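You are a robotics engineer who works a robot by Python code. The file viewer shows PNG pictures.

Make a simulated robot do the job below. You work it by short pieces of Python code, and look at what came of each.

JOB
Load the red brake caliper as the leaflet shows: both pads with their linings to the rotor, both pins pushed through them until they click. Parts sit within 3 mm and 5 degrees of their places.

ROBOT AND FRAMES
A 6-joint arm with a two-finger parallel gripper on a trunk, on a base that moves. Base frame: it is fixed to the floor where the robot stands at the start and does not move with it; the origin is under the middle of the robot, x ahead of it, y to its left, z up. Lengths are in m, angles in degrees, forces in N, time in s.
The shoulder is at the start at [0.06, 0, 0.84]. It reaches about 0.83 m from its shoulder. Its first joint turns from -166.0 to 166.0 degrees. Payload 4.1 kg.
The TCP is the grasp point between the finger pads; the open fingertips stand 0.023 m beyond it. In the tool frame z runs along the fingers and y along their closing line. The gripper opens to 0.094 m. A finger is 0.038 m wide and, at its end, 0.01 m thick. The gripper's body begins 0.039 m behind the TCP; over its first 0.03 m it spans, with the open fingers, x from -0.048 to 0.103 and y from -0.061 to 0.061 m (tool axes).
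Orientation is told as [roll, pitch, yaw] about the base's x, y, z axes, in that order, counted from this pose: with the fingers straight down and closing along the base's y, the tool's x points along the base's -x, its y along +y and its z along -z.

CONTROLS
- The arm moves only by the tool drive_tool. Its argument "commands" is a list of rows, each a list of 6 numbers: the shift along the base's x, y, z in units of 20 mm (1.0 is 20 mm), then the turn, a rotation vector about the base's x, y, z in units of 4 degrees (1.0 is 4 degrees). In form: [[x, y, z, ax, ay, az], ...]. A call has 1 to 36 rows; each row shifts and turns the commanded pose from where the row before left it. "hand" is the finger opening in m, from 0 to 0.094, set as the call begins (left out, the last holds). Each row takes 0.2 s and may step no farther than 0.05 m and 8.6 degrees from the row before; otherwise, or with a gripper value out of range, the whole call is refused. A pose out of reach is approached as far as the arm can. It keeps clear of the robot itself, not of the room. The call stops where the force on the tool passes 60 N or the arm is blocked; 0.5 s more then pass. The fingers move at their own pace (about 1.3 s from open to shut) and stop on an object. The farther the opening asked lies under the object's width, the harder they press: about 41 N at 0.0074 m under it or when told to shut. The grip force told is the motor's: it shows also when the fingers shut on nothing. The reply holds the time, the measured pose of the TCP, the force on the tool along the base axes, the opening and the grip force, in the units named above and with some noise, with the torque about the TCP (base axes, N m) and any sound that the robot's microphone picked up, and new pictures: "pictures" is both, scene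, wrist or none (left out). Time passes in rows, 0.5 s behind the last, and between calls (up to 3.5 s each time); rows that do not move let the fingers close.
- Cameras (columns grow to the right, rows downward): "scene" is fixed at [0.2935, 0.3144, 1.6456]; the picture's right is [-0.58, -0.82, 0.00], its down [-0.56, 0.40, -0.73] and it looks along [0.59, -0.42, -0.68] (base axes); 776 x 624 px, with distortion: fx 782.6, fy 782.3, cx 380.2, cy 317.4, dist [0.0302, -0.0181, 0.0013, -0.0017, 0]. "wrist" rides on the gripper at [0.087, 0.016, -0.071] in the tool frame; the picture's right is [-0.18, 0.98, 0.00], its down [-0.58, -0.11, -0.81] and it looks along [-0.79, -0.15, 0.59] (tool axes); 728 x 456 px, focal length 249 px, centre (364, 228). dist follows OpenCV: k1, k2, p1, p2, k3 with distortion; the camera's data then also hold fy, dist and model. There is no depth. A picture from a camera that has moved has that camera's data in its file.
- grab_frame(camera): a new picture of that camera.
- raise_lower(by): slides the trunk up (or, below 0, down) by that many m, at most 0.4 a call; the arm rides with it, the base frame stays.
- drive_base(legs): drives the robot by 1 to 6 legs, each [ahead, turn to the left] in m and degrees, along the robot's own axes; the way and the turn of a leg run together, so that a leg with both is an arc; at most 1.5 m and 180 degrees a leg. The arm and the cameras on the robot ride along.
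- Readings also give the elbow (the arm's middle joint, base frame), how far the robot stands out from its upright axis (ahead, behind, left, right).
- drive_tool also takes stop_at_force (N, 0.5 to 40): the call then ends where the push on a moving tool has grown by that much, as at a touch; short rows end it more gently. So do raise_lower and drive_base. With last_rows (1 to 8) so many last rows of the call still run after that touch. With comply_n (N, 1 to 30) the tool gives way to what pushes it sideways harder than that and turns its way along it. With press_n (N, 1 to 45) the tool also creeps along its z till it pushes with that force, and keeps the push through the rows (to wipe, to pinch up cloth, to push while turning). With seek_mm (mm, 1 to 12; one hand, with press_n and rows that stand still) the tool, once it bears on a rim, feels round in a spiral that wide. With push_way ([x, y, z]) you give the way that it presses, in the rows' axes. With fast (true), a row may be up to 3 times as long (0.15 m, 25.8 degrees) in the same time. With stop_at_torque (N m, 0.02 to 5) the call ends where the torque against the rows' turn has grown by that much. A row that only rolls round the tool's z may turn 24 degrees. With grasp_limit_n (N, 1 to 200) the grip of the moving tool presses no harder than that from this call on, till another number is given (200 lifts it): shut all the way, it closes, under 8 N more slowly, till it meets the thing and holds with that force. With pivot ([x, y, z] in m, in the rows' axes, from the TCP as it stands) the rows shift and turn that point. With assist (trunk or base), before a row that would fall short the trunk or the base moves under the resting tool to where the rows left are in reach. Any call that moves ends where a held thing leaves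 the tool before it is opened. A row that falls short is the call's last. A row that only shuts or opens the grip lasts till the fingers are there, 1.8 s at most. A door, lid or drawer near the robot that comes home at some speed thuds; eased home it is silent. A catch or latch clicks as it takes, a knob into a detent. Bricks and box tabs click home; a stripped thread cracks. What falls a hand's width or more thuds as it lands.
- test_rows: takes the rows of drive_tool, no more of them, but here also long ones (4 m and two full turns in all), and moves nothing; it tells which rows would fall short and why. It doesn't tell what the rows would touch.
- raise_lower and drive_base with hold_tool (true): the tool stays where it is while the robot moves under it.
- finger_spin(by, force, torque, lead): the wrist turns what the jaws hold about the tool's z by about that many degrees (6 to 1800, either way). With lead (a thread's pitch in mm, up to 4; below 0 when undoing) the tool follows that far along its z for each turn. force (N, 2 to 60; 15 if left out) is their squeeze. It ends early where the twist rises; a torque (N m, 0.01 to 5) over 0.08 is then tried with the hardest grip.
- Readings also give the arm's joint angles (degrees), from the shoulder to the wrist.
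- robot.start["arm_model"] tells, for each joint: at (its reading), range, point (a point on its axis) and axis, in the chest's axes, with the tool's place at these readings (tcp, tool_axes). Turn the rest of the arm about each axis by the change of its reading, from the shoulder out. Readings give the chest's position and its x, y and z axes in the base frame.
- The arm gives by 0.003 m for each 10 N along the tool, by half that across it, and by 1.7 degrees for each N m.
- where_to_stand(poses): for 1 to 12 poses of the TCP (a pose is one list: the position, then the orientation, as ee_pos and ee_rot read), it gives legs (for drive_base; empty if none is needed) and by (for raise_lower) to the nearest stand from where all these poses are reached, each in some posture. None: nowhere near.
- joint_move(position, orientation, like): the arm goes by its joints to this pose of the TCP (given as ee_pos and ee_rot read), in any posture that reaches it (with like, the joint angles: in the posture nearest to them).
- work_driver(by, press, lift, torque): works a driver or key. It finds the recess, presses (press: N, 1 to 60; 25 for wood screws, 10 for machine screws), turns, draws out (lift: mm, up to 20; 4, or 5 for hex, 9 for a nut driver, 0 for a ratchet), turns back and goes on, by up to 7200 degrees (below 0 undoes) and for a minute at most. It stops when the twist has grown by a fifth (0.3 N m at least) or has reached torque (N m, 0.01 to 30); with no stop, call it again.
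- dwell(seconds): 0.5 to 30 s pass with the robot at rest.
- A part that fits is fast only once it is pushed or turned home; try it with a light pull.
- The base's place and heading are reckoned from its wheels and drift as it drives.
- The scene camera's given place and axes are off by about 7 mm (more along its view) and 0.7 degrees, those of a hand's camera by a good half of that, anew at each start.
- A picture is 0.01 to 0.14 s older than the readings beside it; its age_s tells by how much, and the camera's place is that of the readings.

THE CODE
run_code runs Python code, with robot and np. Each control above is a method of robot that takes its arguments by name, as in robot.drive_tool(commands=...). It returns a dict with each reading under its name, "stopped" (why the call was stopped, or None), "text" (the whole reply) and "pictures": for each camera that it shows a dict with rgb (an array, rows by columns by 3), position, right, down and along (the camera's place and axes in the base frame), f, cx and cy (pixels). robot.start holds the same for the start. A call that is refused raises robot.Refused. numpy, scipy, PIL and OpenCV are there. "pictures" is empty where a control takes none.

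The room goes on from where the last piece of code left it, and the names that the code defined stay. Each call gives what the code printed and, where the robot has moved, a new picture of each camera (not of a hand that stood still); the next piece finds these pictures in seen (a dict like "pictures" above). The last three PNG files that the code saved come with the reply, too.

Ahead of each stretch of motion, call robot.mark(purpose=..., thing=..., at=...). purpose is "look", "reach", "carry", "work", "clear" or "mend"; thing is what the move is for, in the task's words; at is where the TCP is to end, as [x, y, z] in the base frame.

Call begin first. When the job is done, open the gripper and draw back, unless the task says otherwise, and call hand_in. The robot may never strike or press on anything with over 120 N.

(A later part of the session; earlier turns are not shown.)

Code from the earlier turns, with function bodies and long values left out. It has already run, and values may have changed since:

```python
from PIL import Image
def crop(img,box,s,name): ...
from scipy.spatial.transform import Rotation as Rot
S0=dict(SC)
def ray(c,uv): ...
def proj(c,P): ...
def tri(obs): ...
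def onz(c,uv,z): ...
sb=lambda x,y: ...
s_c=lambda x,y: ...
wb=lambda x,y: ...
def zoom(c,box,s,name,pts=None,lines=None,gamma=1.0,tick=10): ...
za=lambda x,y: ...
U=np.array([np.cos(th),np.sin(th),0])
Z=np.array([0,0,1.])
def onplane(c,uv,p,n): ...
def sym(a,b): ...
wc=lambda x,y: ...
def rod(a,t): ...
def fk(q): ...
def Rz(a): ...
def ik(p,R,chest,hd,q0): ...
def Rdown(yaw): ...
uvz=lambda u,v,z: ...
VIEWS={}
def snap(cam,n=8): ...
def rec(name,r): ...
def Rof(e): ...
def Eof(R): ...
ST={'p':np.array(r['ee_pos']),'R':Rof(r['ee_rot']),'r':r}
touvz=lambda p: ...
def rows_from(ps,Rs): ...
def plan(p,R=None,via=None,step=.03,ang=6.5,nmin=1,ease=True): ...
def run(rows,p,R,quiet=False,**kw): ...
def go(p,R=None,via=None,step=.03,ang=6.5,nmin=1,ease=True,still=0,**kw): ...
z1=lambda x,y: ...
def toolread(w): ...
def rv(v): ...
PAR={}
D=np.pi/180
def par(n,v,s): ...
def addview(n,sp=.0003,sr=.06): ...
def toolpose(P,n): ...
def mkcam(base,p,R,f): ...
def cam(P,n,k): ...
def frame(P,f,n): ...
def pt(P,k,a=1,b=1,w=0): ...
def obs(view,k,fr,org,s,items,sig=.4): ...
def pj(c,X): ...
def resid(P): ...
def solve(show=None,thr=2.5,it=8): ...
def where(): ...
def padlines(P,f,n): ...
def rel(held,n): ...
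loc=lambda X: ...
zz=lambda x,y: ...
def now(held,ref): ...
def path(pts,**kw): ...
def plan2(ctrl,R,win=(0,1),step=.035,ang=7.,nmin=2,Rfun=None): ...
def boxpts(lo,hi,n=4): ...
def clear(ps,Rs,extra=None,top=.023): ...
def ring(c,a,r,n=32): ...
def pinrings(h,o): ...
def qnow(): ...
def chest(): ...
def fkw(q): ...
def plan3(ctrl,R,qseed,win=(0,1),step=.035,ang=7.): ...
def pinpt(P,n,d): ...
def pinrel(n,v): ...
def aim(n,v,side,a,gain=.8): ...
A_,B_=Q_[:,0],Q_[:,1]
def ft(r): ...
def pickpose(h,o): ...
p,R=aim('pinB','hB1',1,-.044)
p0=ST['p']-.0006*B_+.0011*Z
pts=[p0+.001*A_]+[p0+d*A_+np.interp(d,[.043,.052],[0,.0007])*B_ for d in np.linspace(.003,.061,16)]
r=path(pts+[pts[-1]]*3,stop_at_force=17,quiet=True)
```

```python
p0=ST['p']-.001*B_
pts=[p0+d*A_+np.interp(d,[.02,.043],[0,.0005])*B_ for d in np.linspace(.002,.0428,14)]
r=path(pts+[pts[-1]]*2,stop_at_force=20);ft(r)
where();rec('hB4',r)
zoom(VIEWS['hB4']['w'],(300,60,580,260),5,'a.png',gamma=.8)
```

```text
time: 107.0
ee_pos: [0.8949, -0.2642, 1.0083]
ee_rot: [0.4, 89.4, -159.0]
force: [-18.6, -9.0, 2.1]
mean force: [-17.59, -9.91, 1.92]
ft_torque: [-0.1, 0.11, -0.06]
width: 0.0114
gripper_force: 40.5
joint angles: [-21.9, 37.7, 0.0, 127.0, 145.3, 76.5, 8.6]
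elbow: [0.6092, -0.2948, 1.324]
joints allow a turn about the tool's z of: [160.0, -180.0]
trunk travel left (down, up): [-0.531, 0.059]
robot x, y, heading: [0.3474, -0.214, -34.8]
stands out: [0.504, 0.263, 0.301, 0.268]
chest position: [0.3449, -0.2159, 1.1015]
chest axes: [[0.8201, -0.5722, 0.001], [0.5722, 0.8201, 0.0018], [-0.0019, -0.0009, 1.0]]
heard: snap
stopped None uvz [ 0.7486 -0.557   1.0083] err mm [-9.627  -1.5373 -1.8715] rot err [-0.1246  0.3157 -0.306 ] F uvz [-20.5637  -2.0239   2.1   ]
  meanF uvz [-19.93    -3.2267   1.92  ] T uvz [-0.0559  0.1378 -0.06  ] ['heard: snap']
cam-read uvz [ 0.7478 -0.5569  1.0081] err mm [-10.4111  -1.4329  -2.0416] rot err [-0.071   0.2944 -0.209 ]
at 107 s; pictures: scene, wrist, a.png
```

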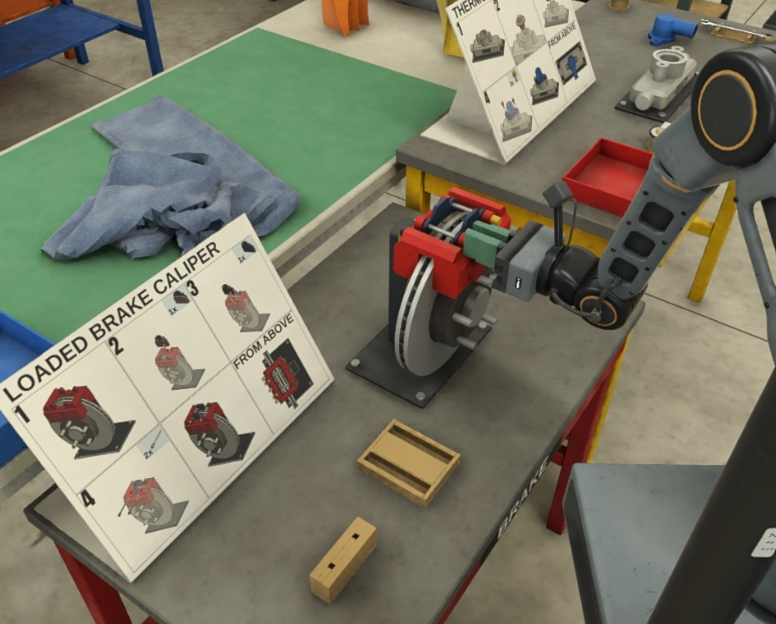

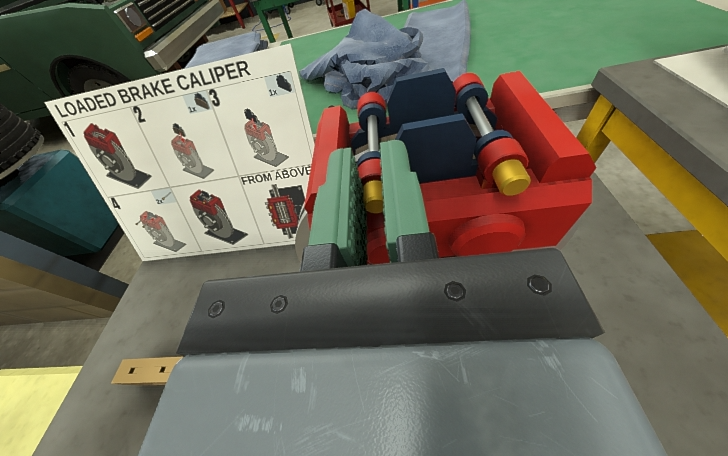

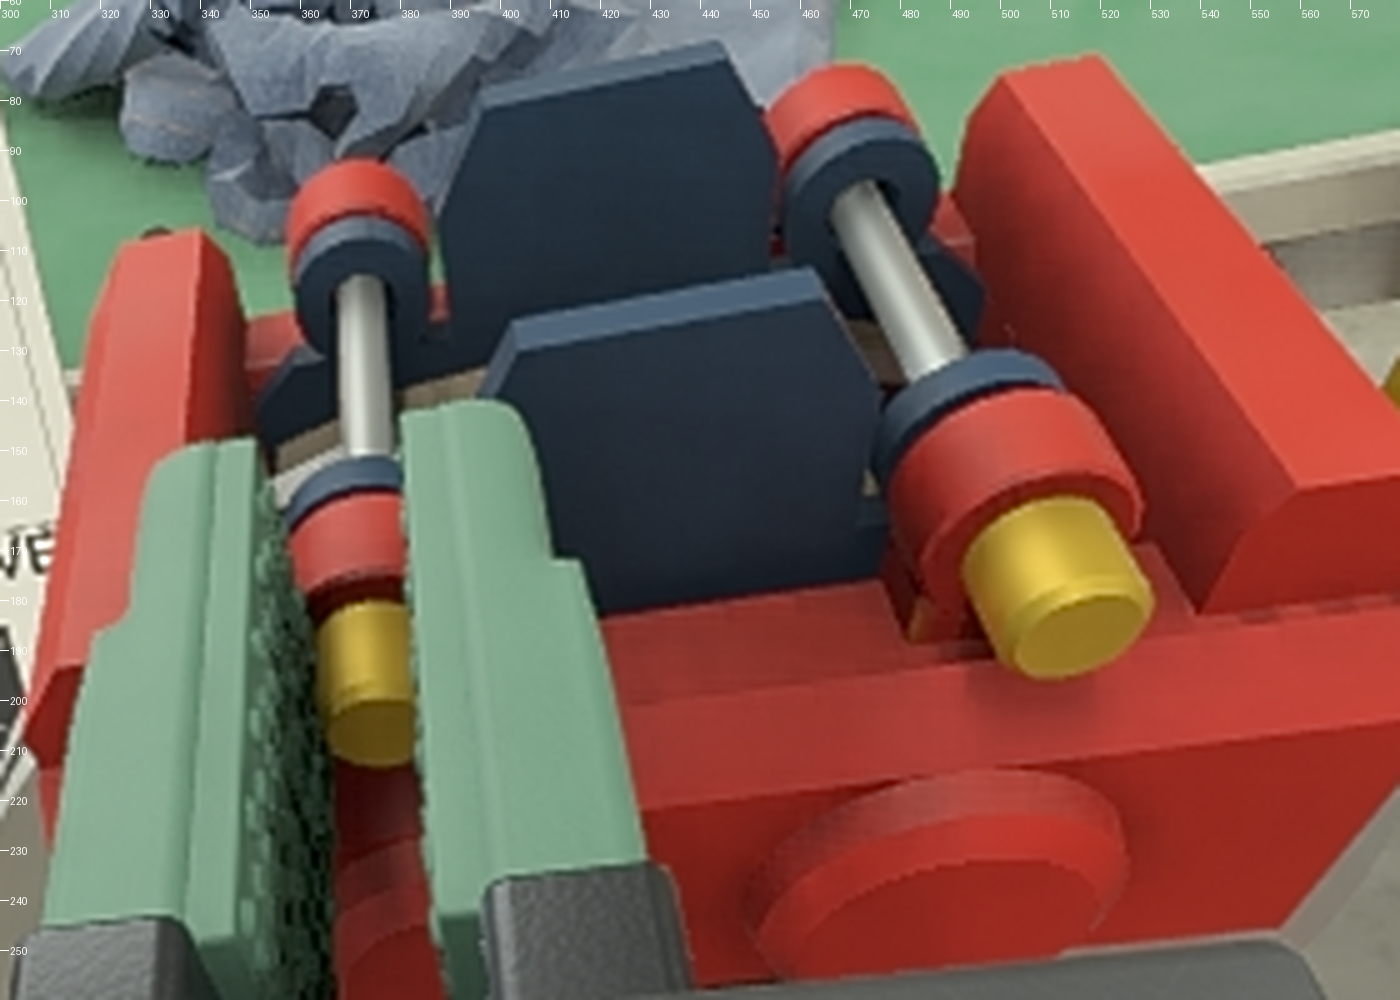

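```python
p0=ST['p'].copy();e=-.0125*A_-.002*B_
r=path([p0+e*k for k in (.25,.5,.75,1,1,1)],quiet=True);ft(r)
p,R=where()
if p@U>0.746 and touvz(r['mean force'])[0]>3:
    q=ST['p'].copy();end=q-.10*A_+.03*Z
    robot.mark(purpose='clear',thing='second pin',at=list(end))
    r=path([q,q,q,q-.006*A_,q-.02*A_+.002*Z,q-.042*A_+.009*Z,q-.068*A_+.018*Z,q-.09*A_+.026*Z,end],hand=0.04)
    rec('end',r);addview('end',.0015,.15)
    zoom(VIEWS['end']['w'],(300,40,540,200),6,'a.png',gamma=.8)
    zoom(VIEWS['end']['s'],(385,180,520,305),10,'b.png',gamma=.8)
    Image.fromarray(np.clip(np.abs(VIEWS['end']['s']['rgb']-S0['rgb'])*3,0,255).astype(np.uint8)).save('c.png')
```

```text
stopped None uvz [ 0.7486 -0.5575  1.008 ] err mm [ 2.7701  0.1042 -2.1715] rot err [-0.1029  0.1053  0.2942] F uvz [3.8717 0.3869 0.2   ]
  meanF uvz [3.208  1.5368 0.54  ] T uvz [ 0.0469 -0.0173  0.03  ] []
cam-read uvz [ 0.7488 -0.5573  1.0065] err mm [ 3.0218  0.2461 -3.6434] rot err [-0.0978  0.0833  0.3095]
time: 111.1
ee_pos: [0.798, -0.3035, 1.0391]
ee_rot: [9.5, 89.7, -149.6]
force: [0.6, -0.2, -0.4]
ft_torque: [0.03, 0.02, 0.0]
width: 0.0402
gripper_force: 0.0
joint angles: [-8.5, 26.0, 0.0, 143.9, 132.3, 82.7, 7.4]
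elbow: [0.5473, -0.324, 1.3673]
joints allow a turn about the tool's z of: [160.0, -180.0]
trunk travel left (down, up): [-0.531, 0.059]
robot x, y, heading: [0.3475, -0.214, -34.8]
stands out: [0.459, 0.263, 0.276, 0.268]
chest position: [0.3466, -0.2137, 1.1009]
chest axes: [[0.8206, -0.5716, 0.0001], [0.5716, 0.8206, 0.0], [-0.0001, 0.0, 1.0]]
stopped None uvz [ 0.6441 -0.5604  1.0391] err mm [-1.668  -1.652  -1.0715] rot err [-0.0593  0.0151 -0.0059] F uvz [ 0.494  -0.3949 -0.4   ]
at 111 s; pictures: scene, wrist, a.png, b.png, c.png
```

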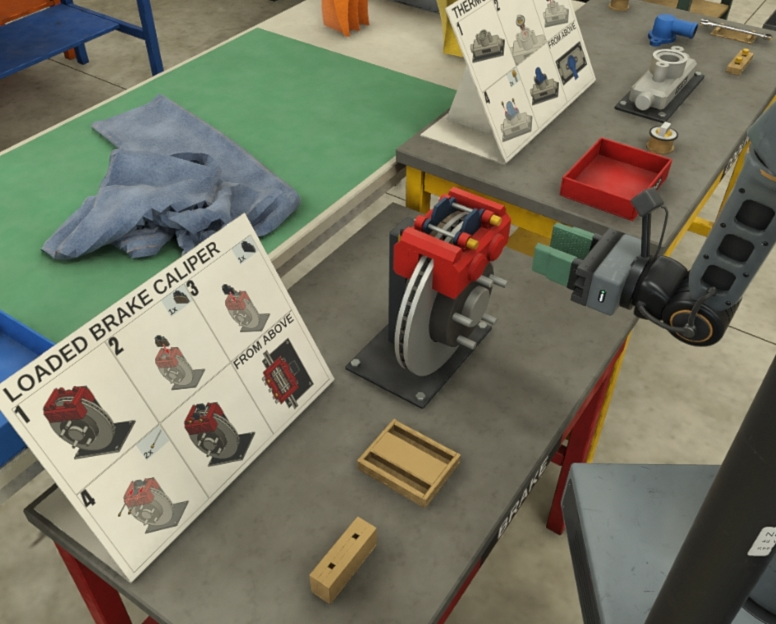

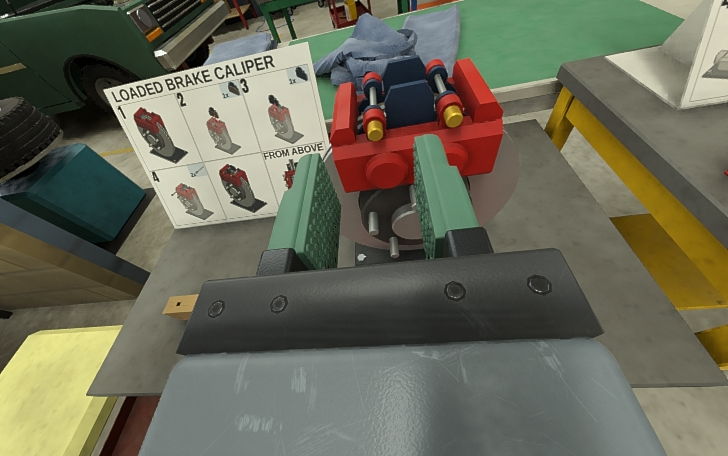

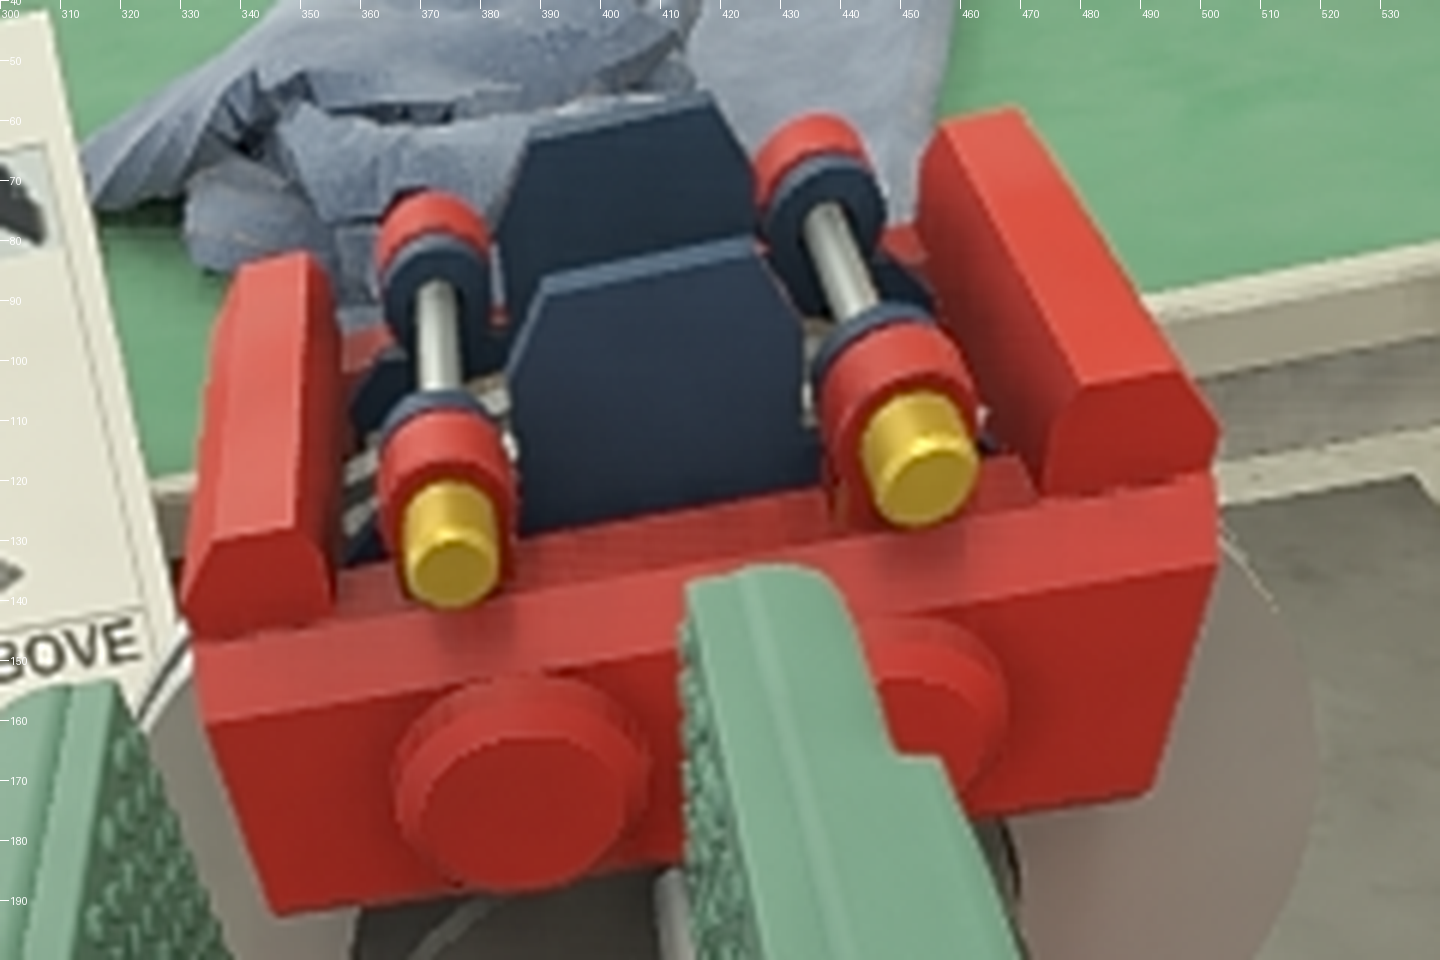

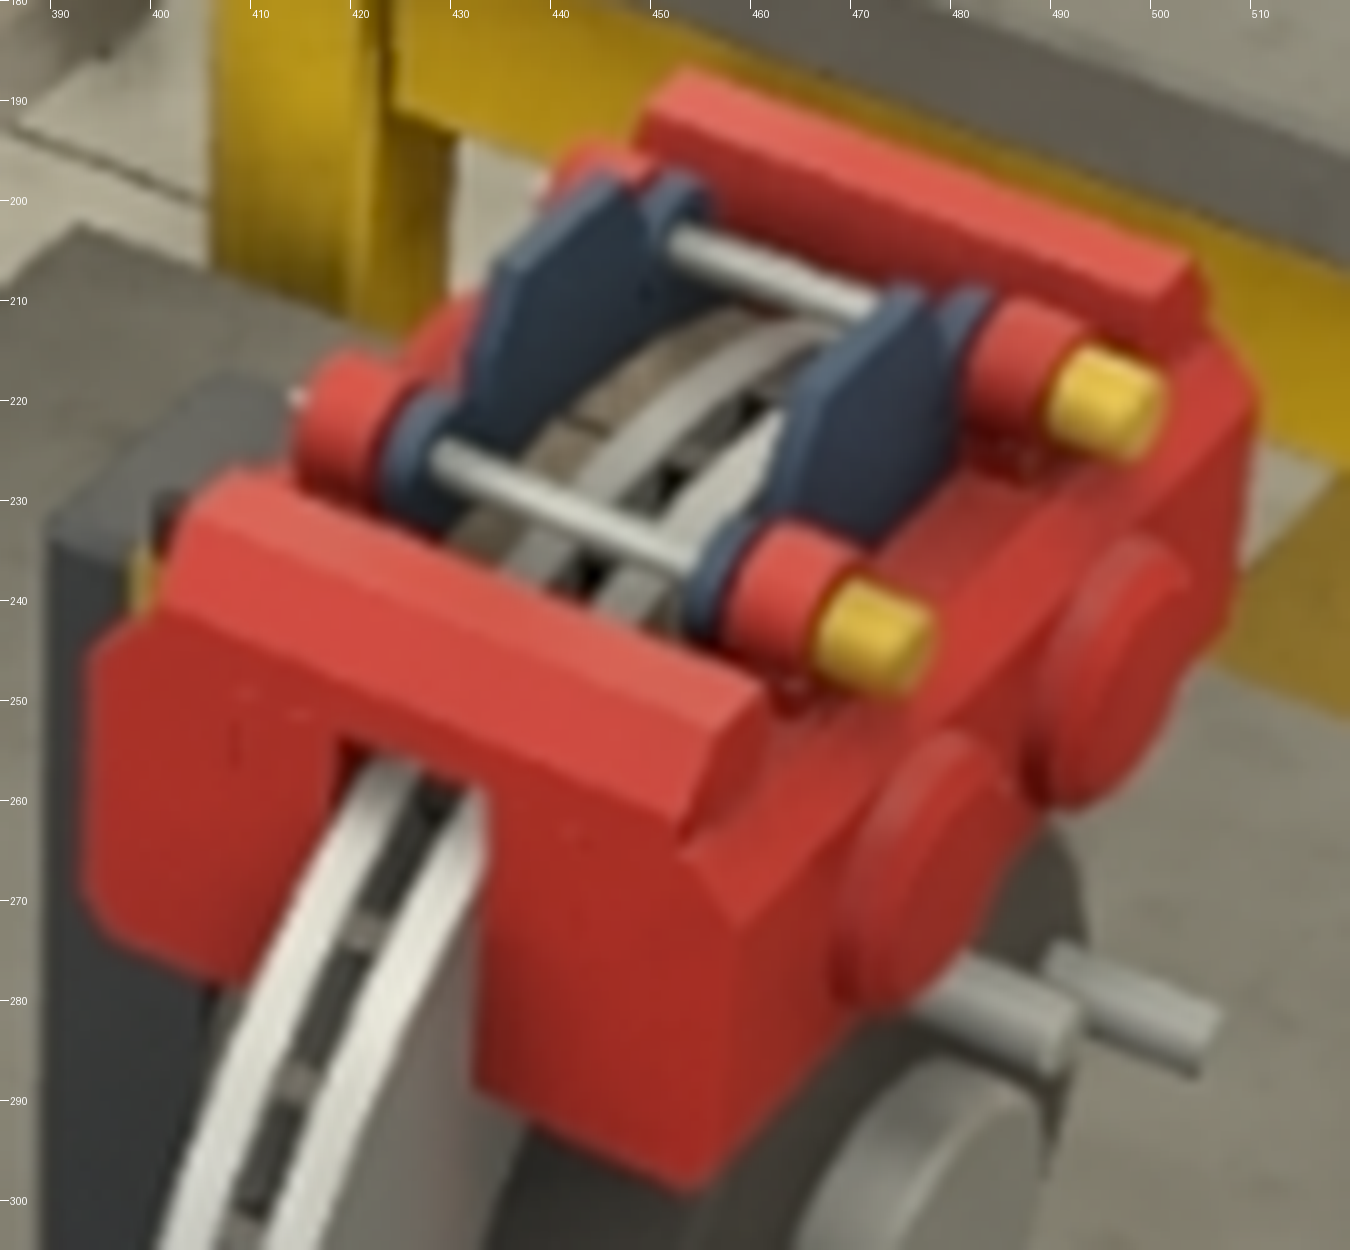

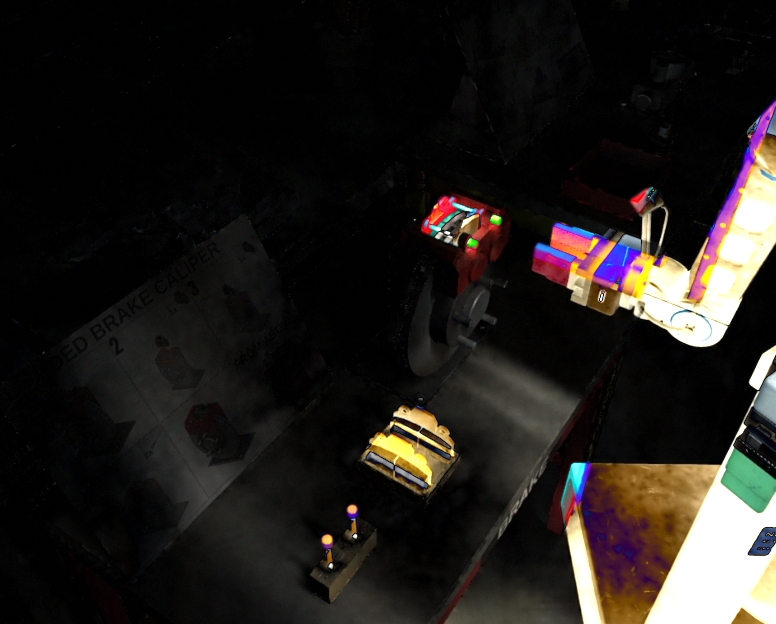

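```python
obs('end','w','stand',(300,40),6,[(('bri',-1,1),(297,527)),(('bro',-1,1),(215,543)),(('bri',1,1),(307,250)),(('bro',1,1),(241,265)),(('top',-1,1),(192,643)),(('edge',-1,1),(205,727)),(('bri',-1,-1),(1083,387)),(('bro',-1,-1),(1183,368)),(('bri',1,-1),(941,121)),(('bro',1,-1),(1022,104)),(('top',-1,-1),(1213,470)),(('edge',-1,-1),(1219,563))])
for n,b in(('eA',-1),('eB',1)):par(n,[-.053,b*.032,0],.02)
obs('end','w','stand',(300,40),6,[(('eA',),(926,485)),(('eB',),(451,574))])
obs('end','s','stand',(385,180),10,[(('eA',),(1141,421)),(('eB',),(910,653))])
for n in('padI','padO'):par(n+'e',PAR[n].copy(),np.array([.004,.004,.004,D,2*D,2*D]))
obs('end','w','padOe',(300,40),6,[(('tab',1,-1),(757,254)),(('tab',-1,-1),(544,294))])
obs('end','w','padIe',(300,40),6,[(('tab',-1,1),(713,104)),(('tab',1,1),(529,143))])
obs('end','s','padOe',(385,180),10,[(('tab',1,-1),(926,296)),(('tab',-1,-1),(820,390))],.6)
obs('end','s','padIe',(385,180),10,[(('tab',-1,1),(628,184)),(('tab',1,1),(522,272)),(('groove',0,-1),(567,417))],.6)
solve(['eA','eB'],it=4,thr=4);rel('padIe','end');rel('padOe','end')
```

```text
rms 0.7484550389267769
  out ('in2', 'w', 'stand', ('bro', -1, 1)) [-1.7 -0.4]
  out ('hA1', 'w', 'stand', ('low', -1, -1)) [ 0.  -1.9]
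eA [-0.0525 -0.0316  0.0001] +- [0.0007 0.0004 0.0006]
eB [-0.0522  0.0321 -0.0009] +- [0.0006 0.0004 0.0005]
held in stand [23.6998  0.0832 -0.383 ] [-0.0062  0.0682 89.7491] bottom [ 23.706    0.0118 -60.3829]
held in stand [-23.9832   0.8709  -0.304 ] [  0.3598   0.0628 -90.8654] bottom [-23.6055   0.9309 -60.3028]
at 111 s; pictures: none, as the robot has not moved
```

Request:
hand_in()

```text
Handed in.
```

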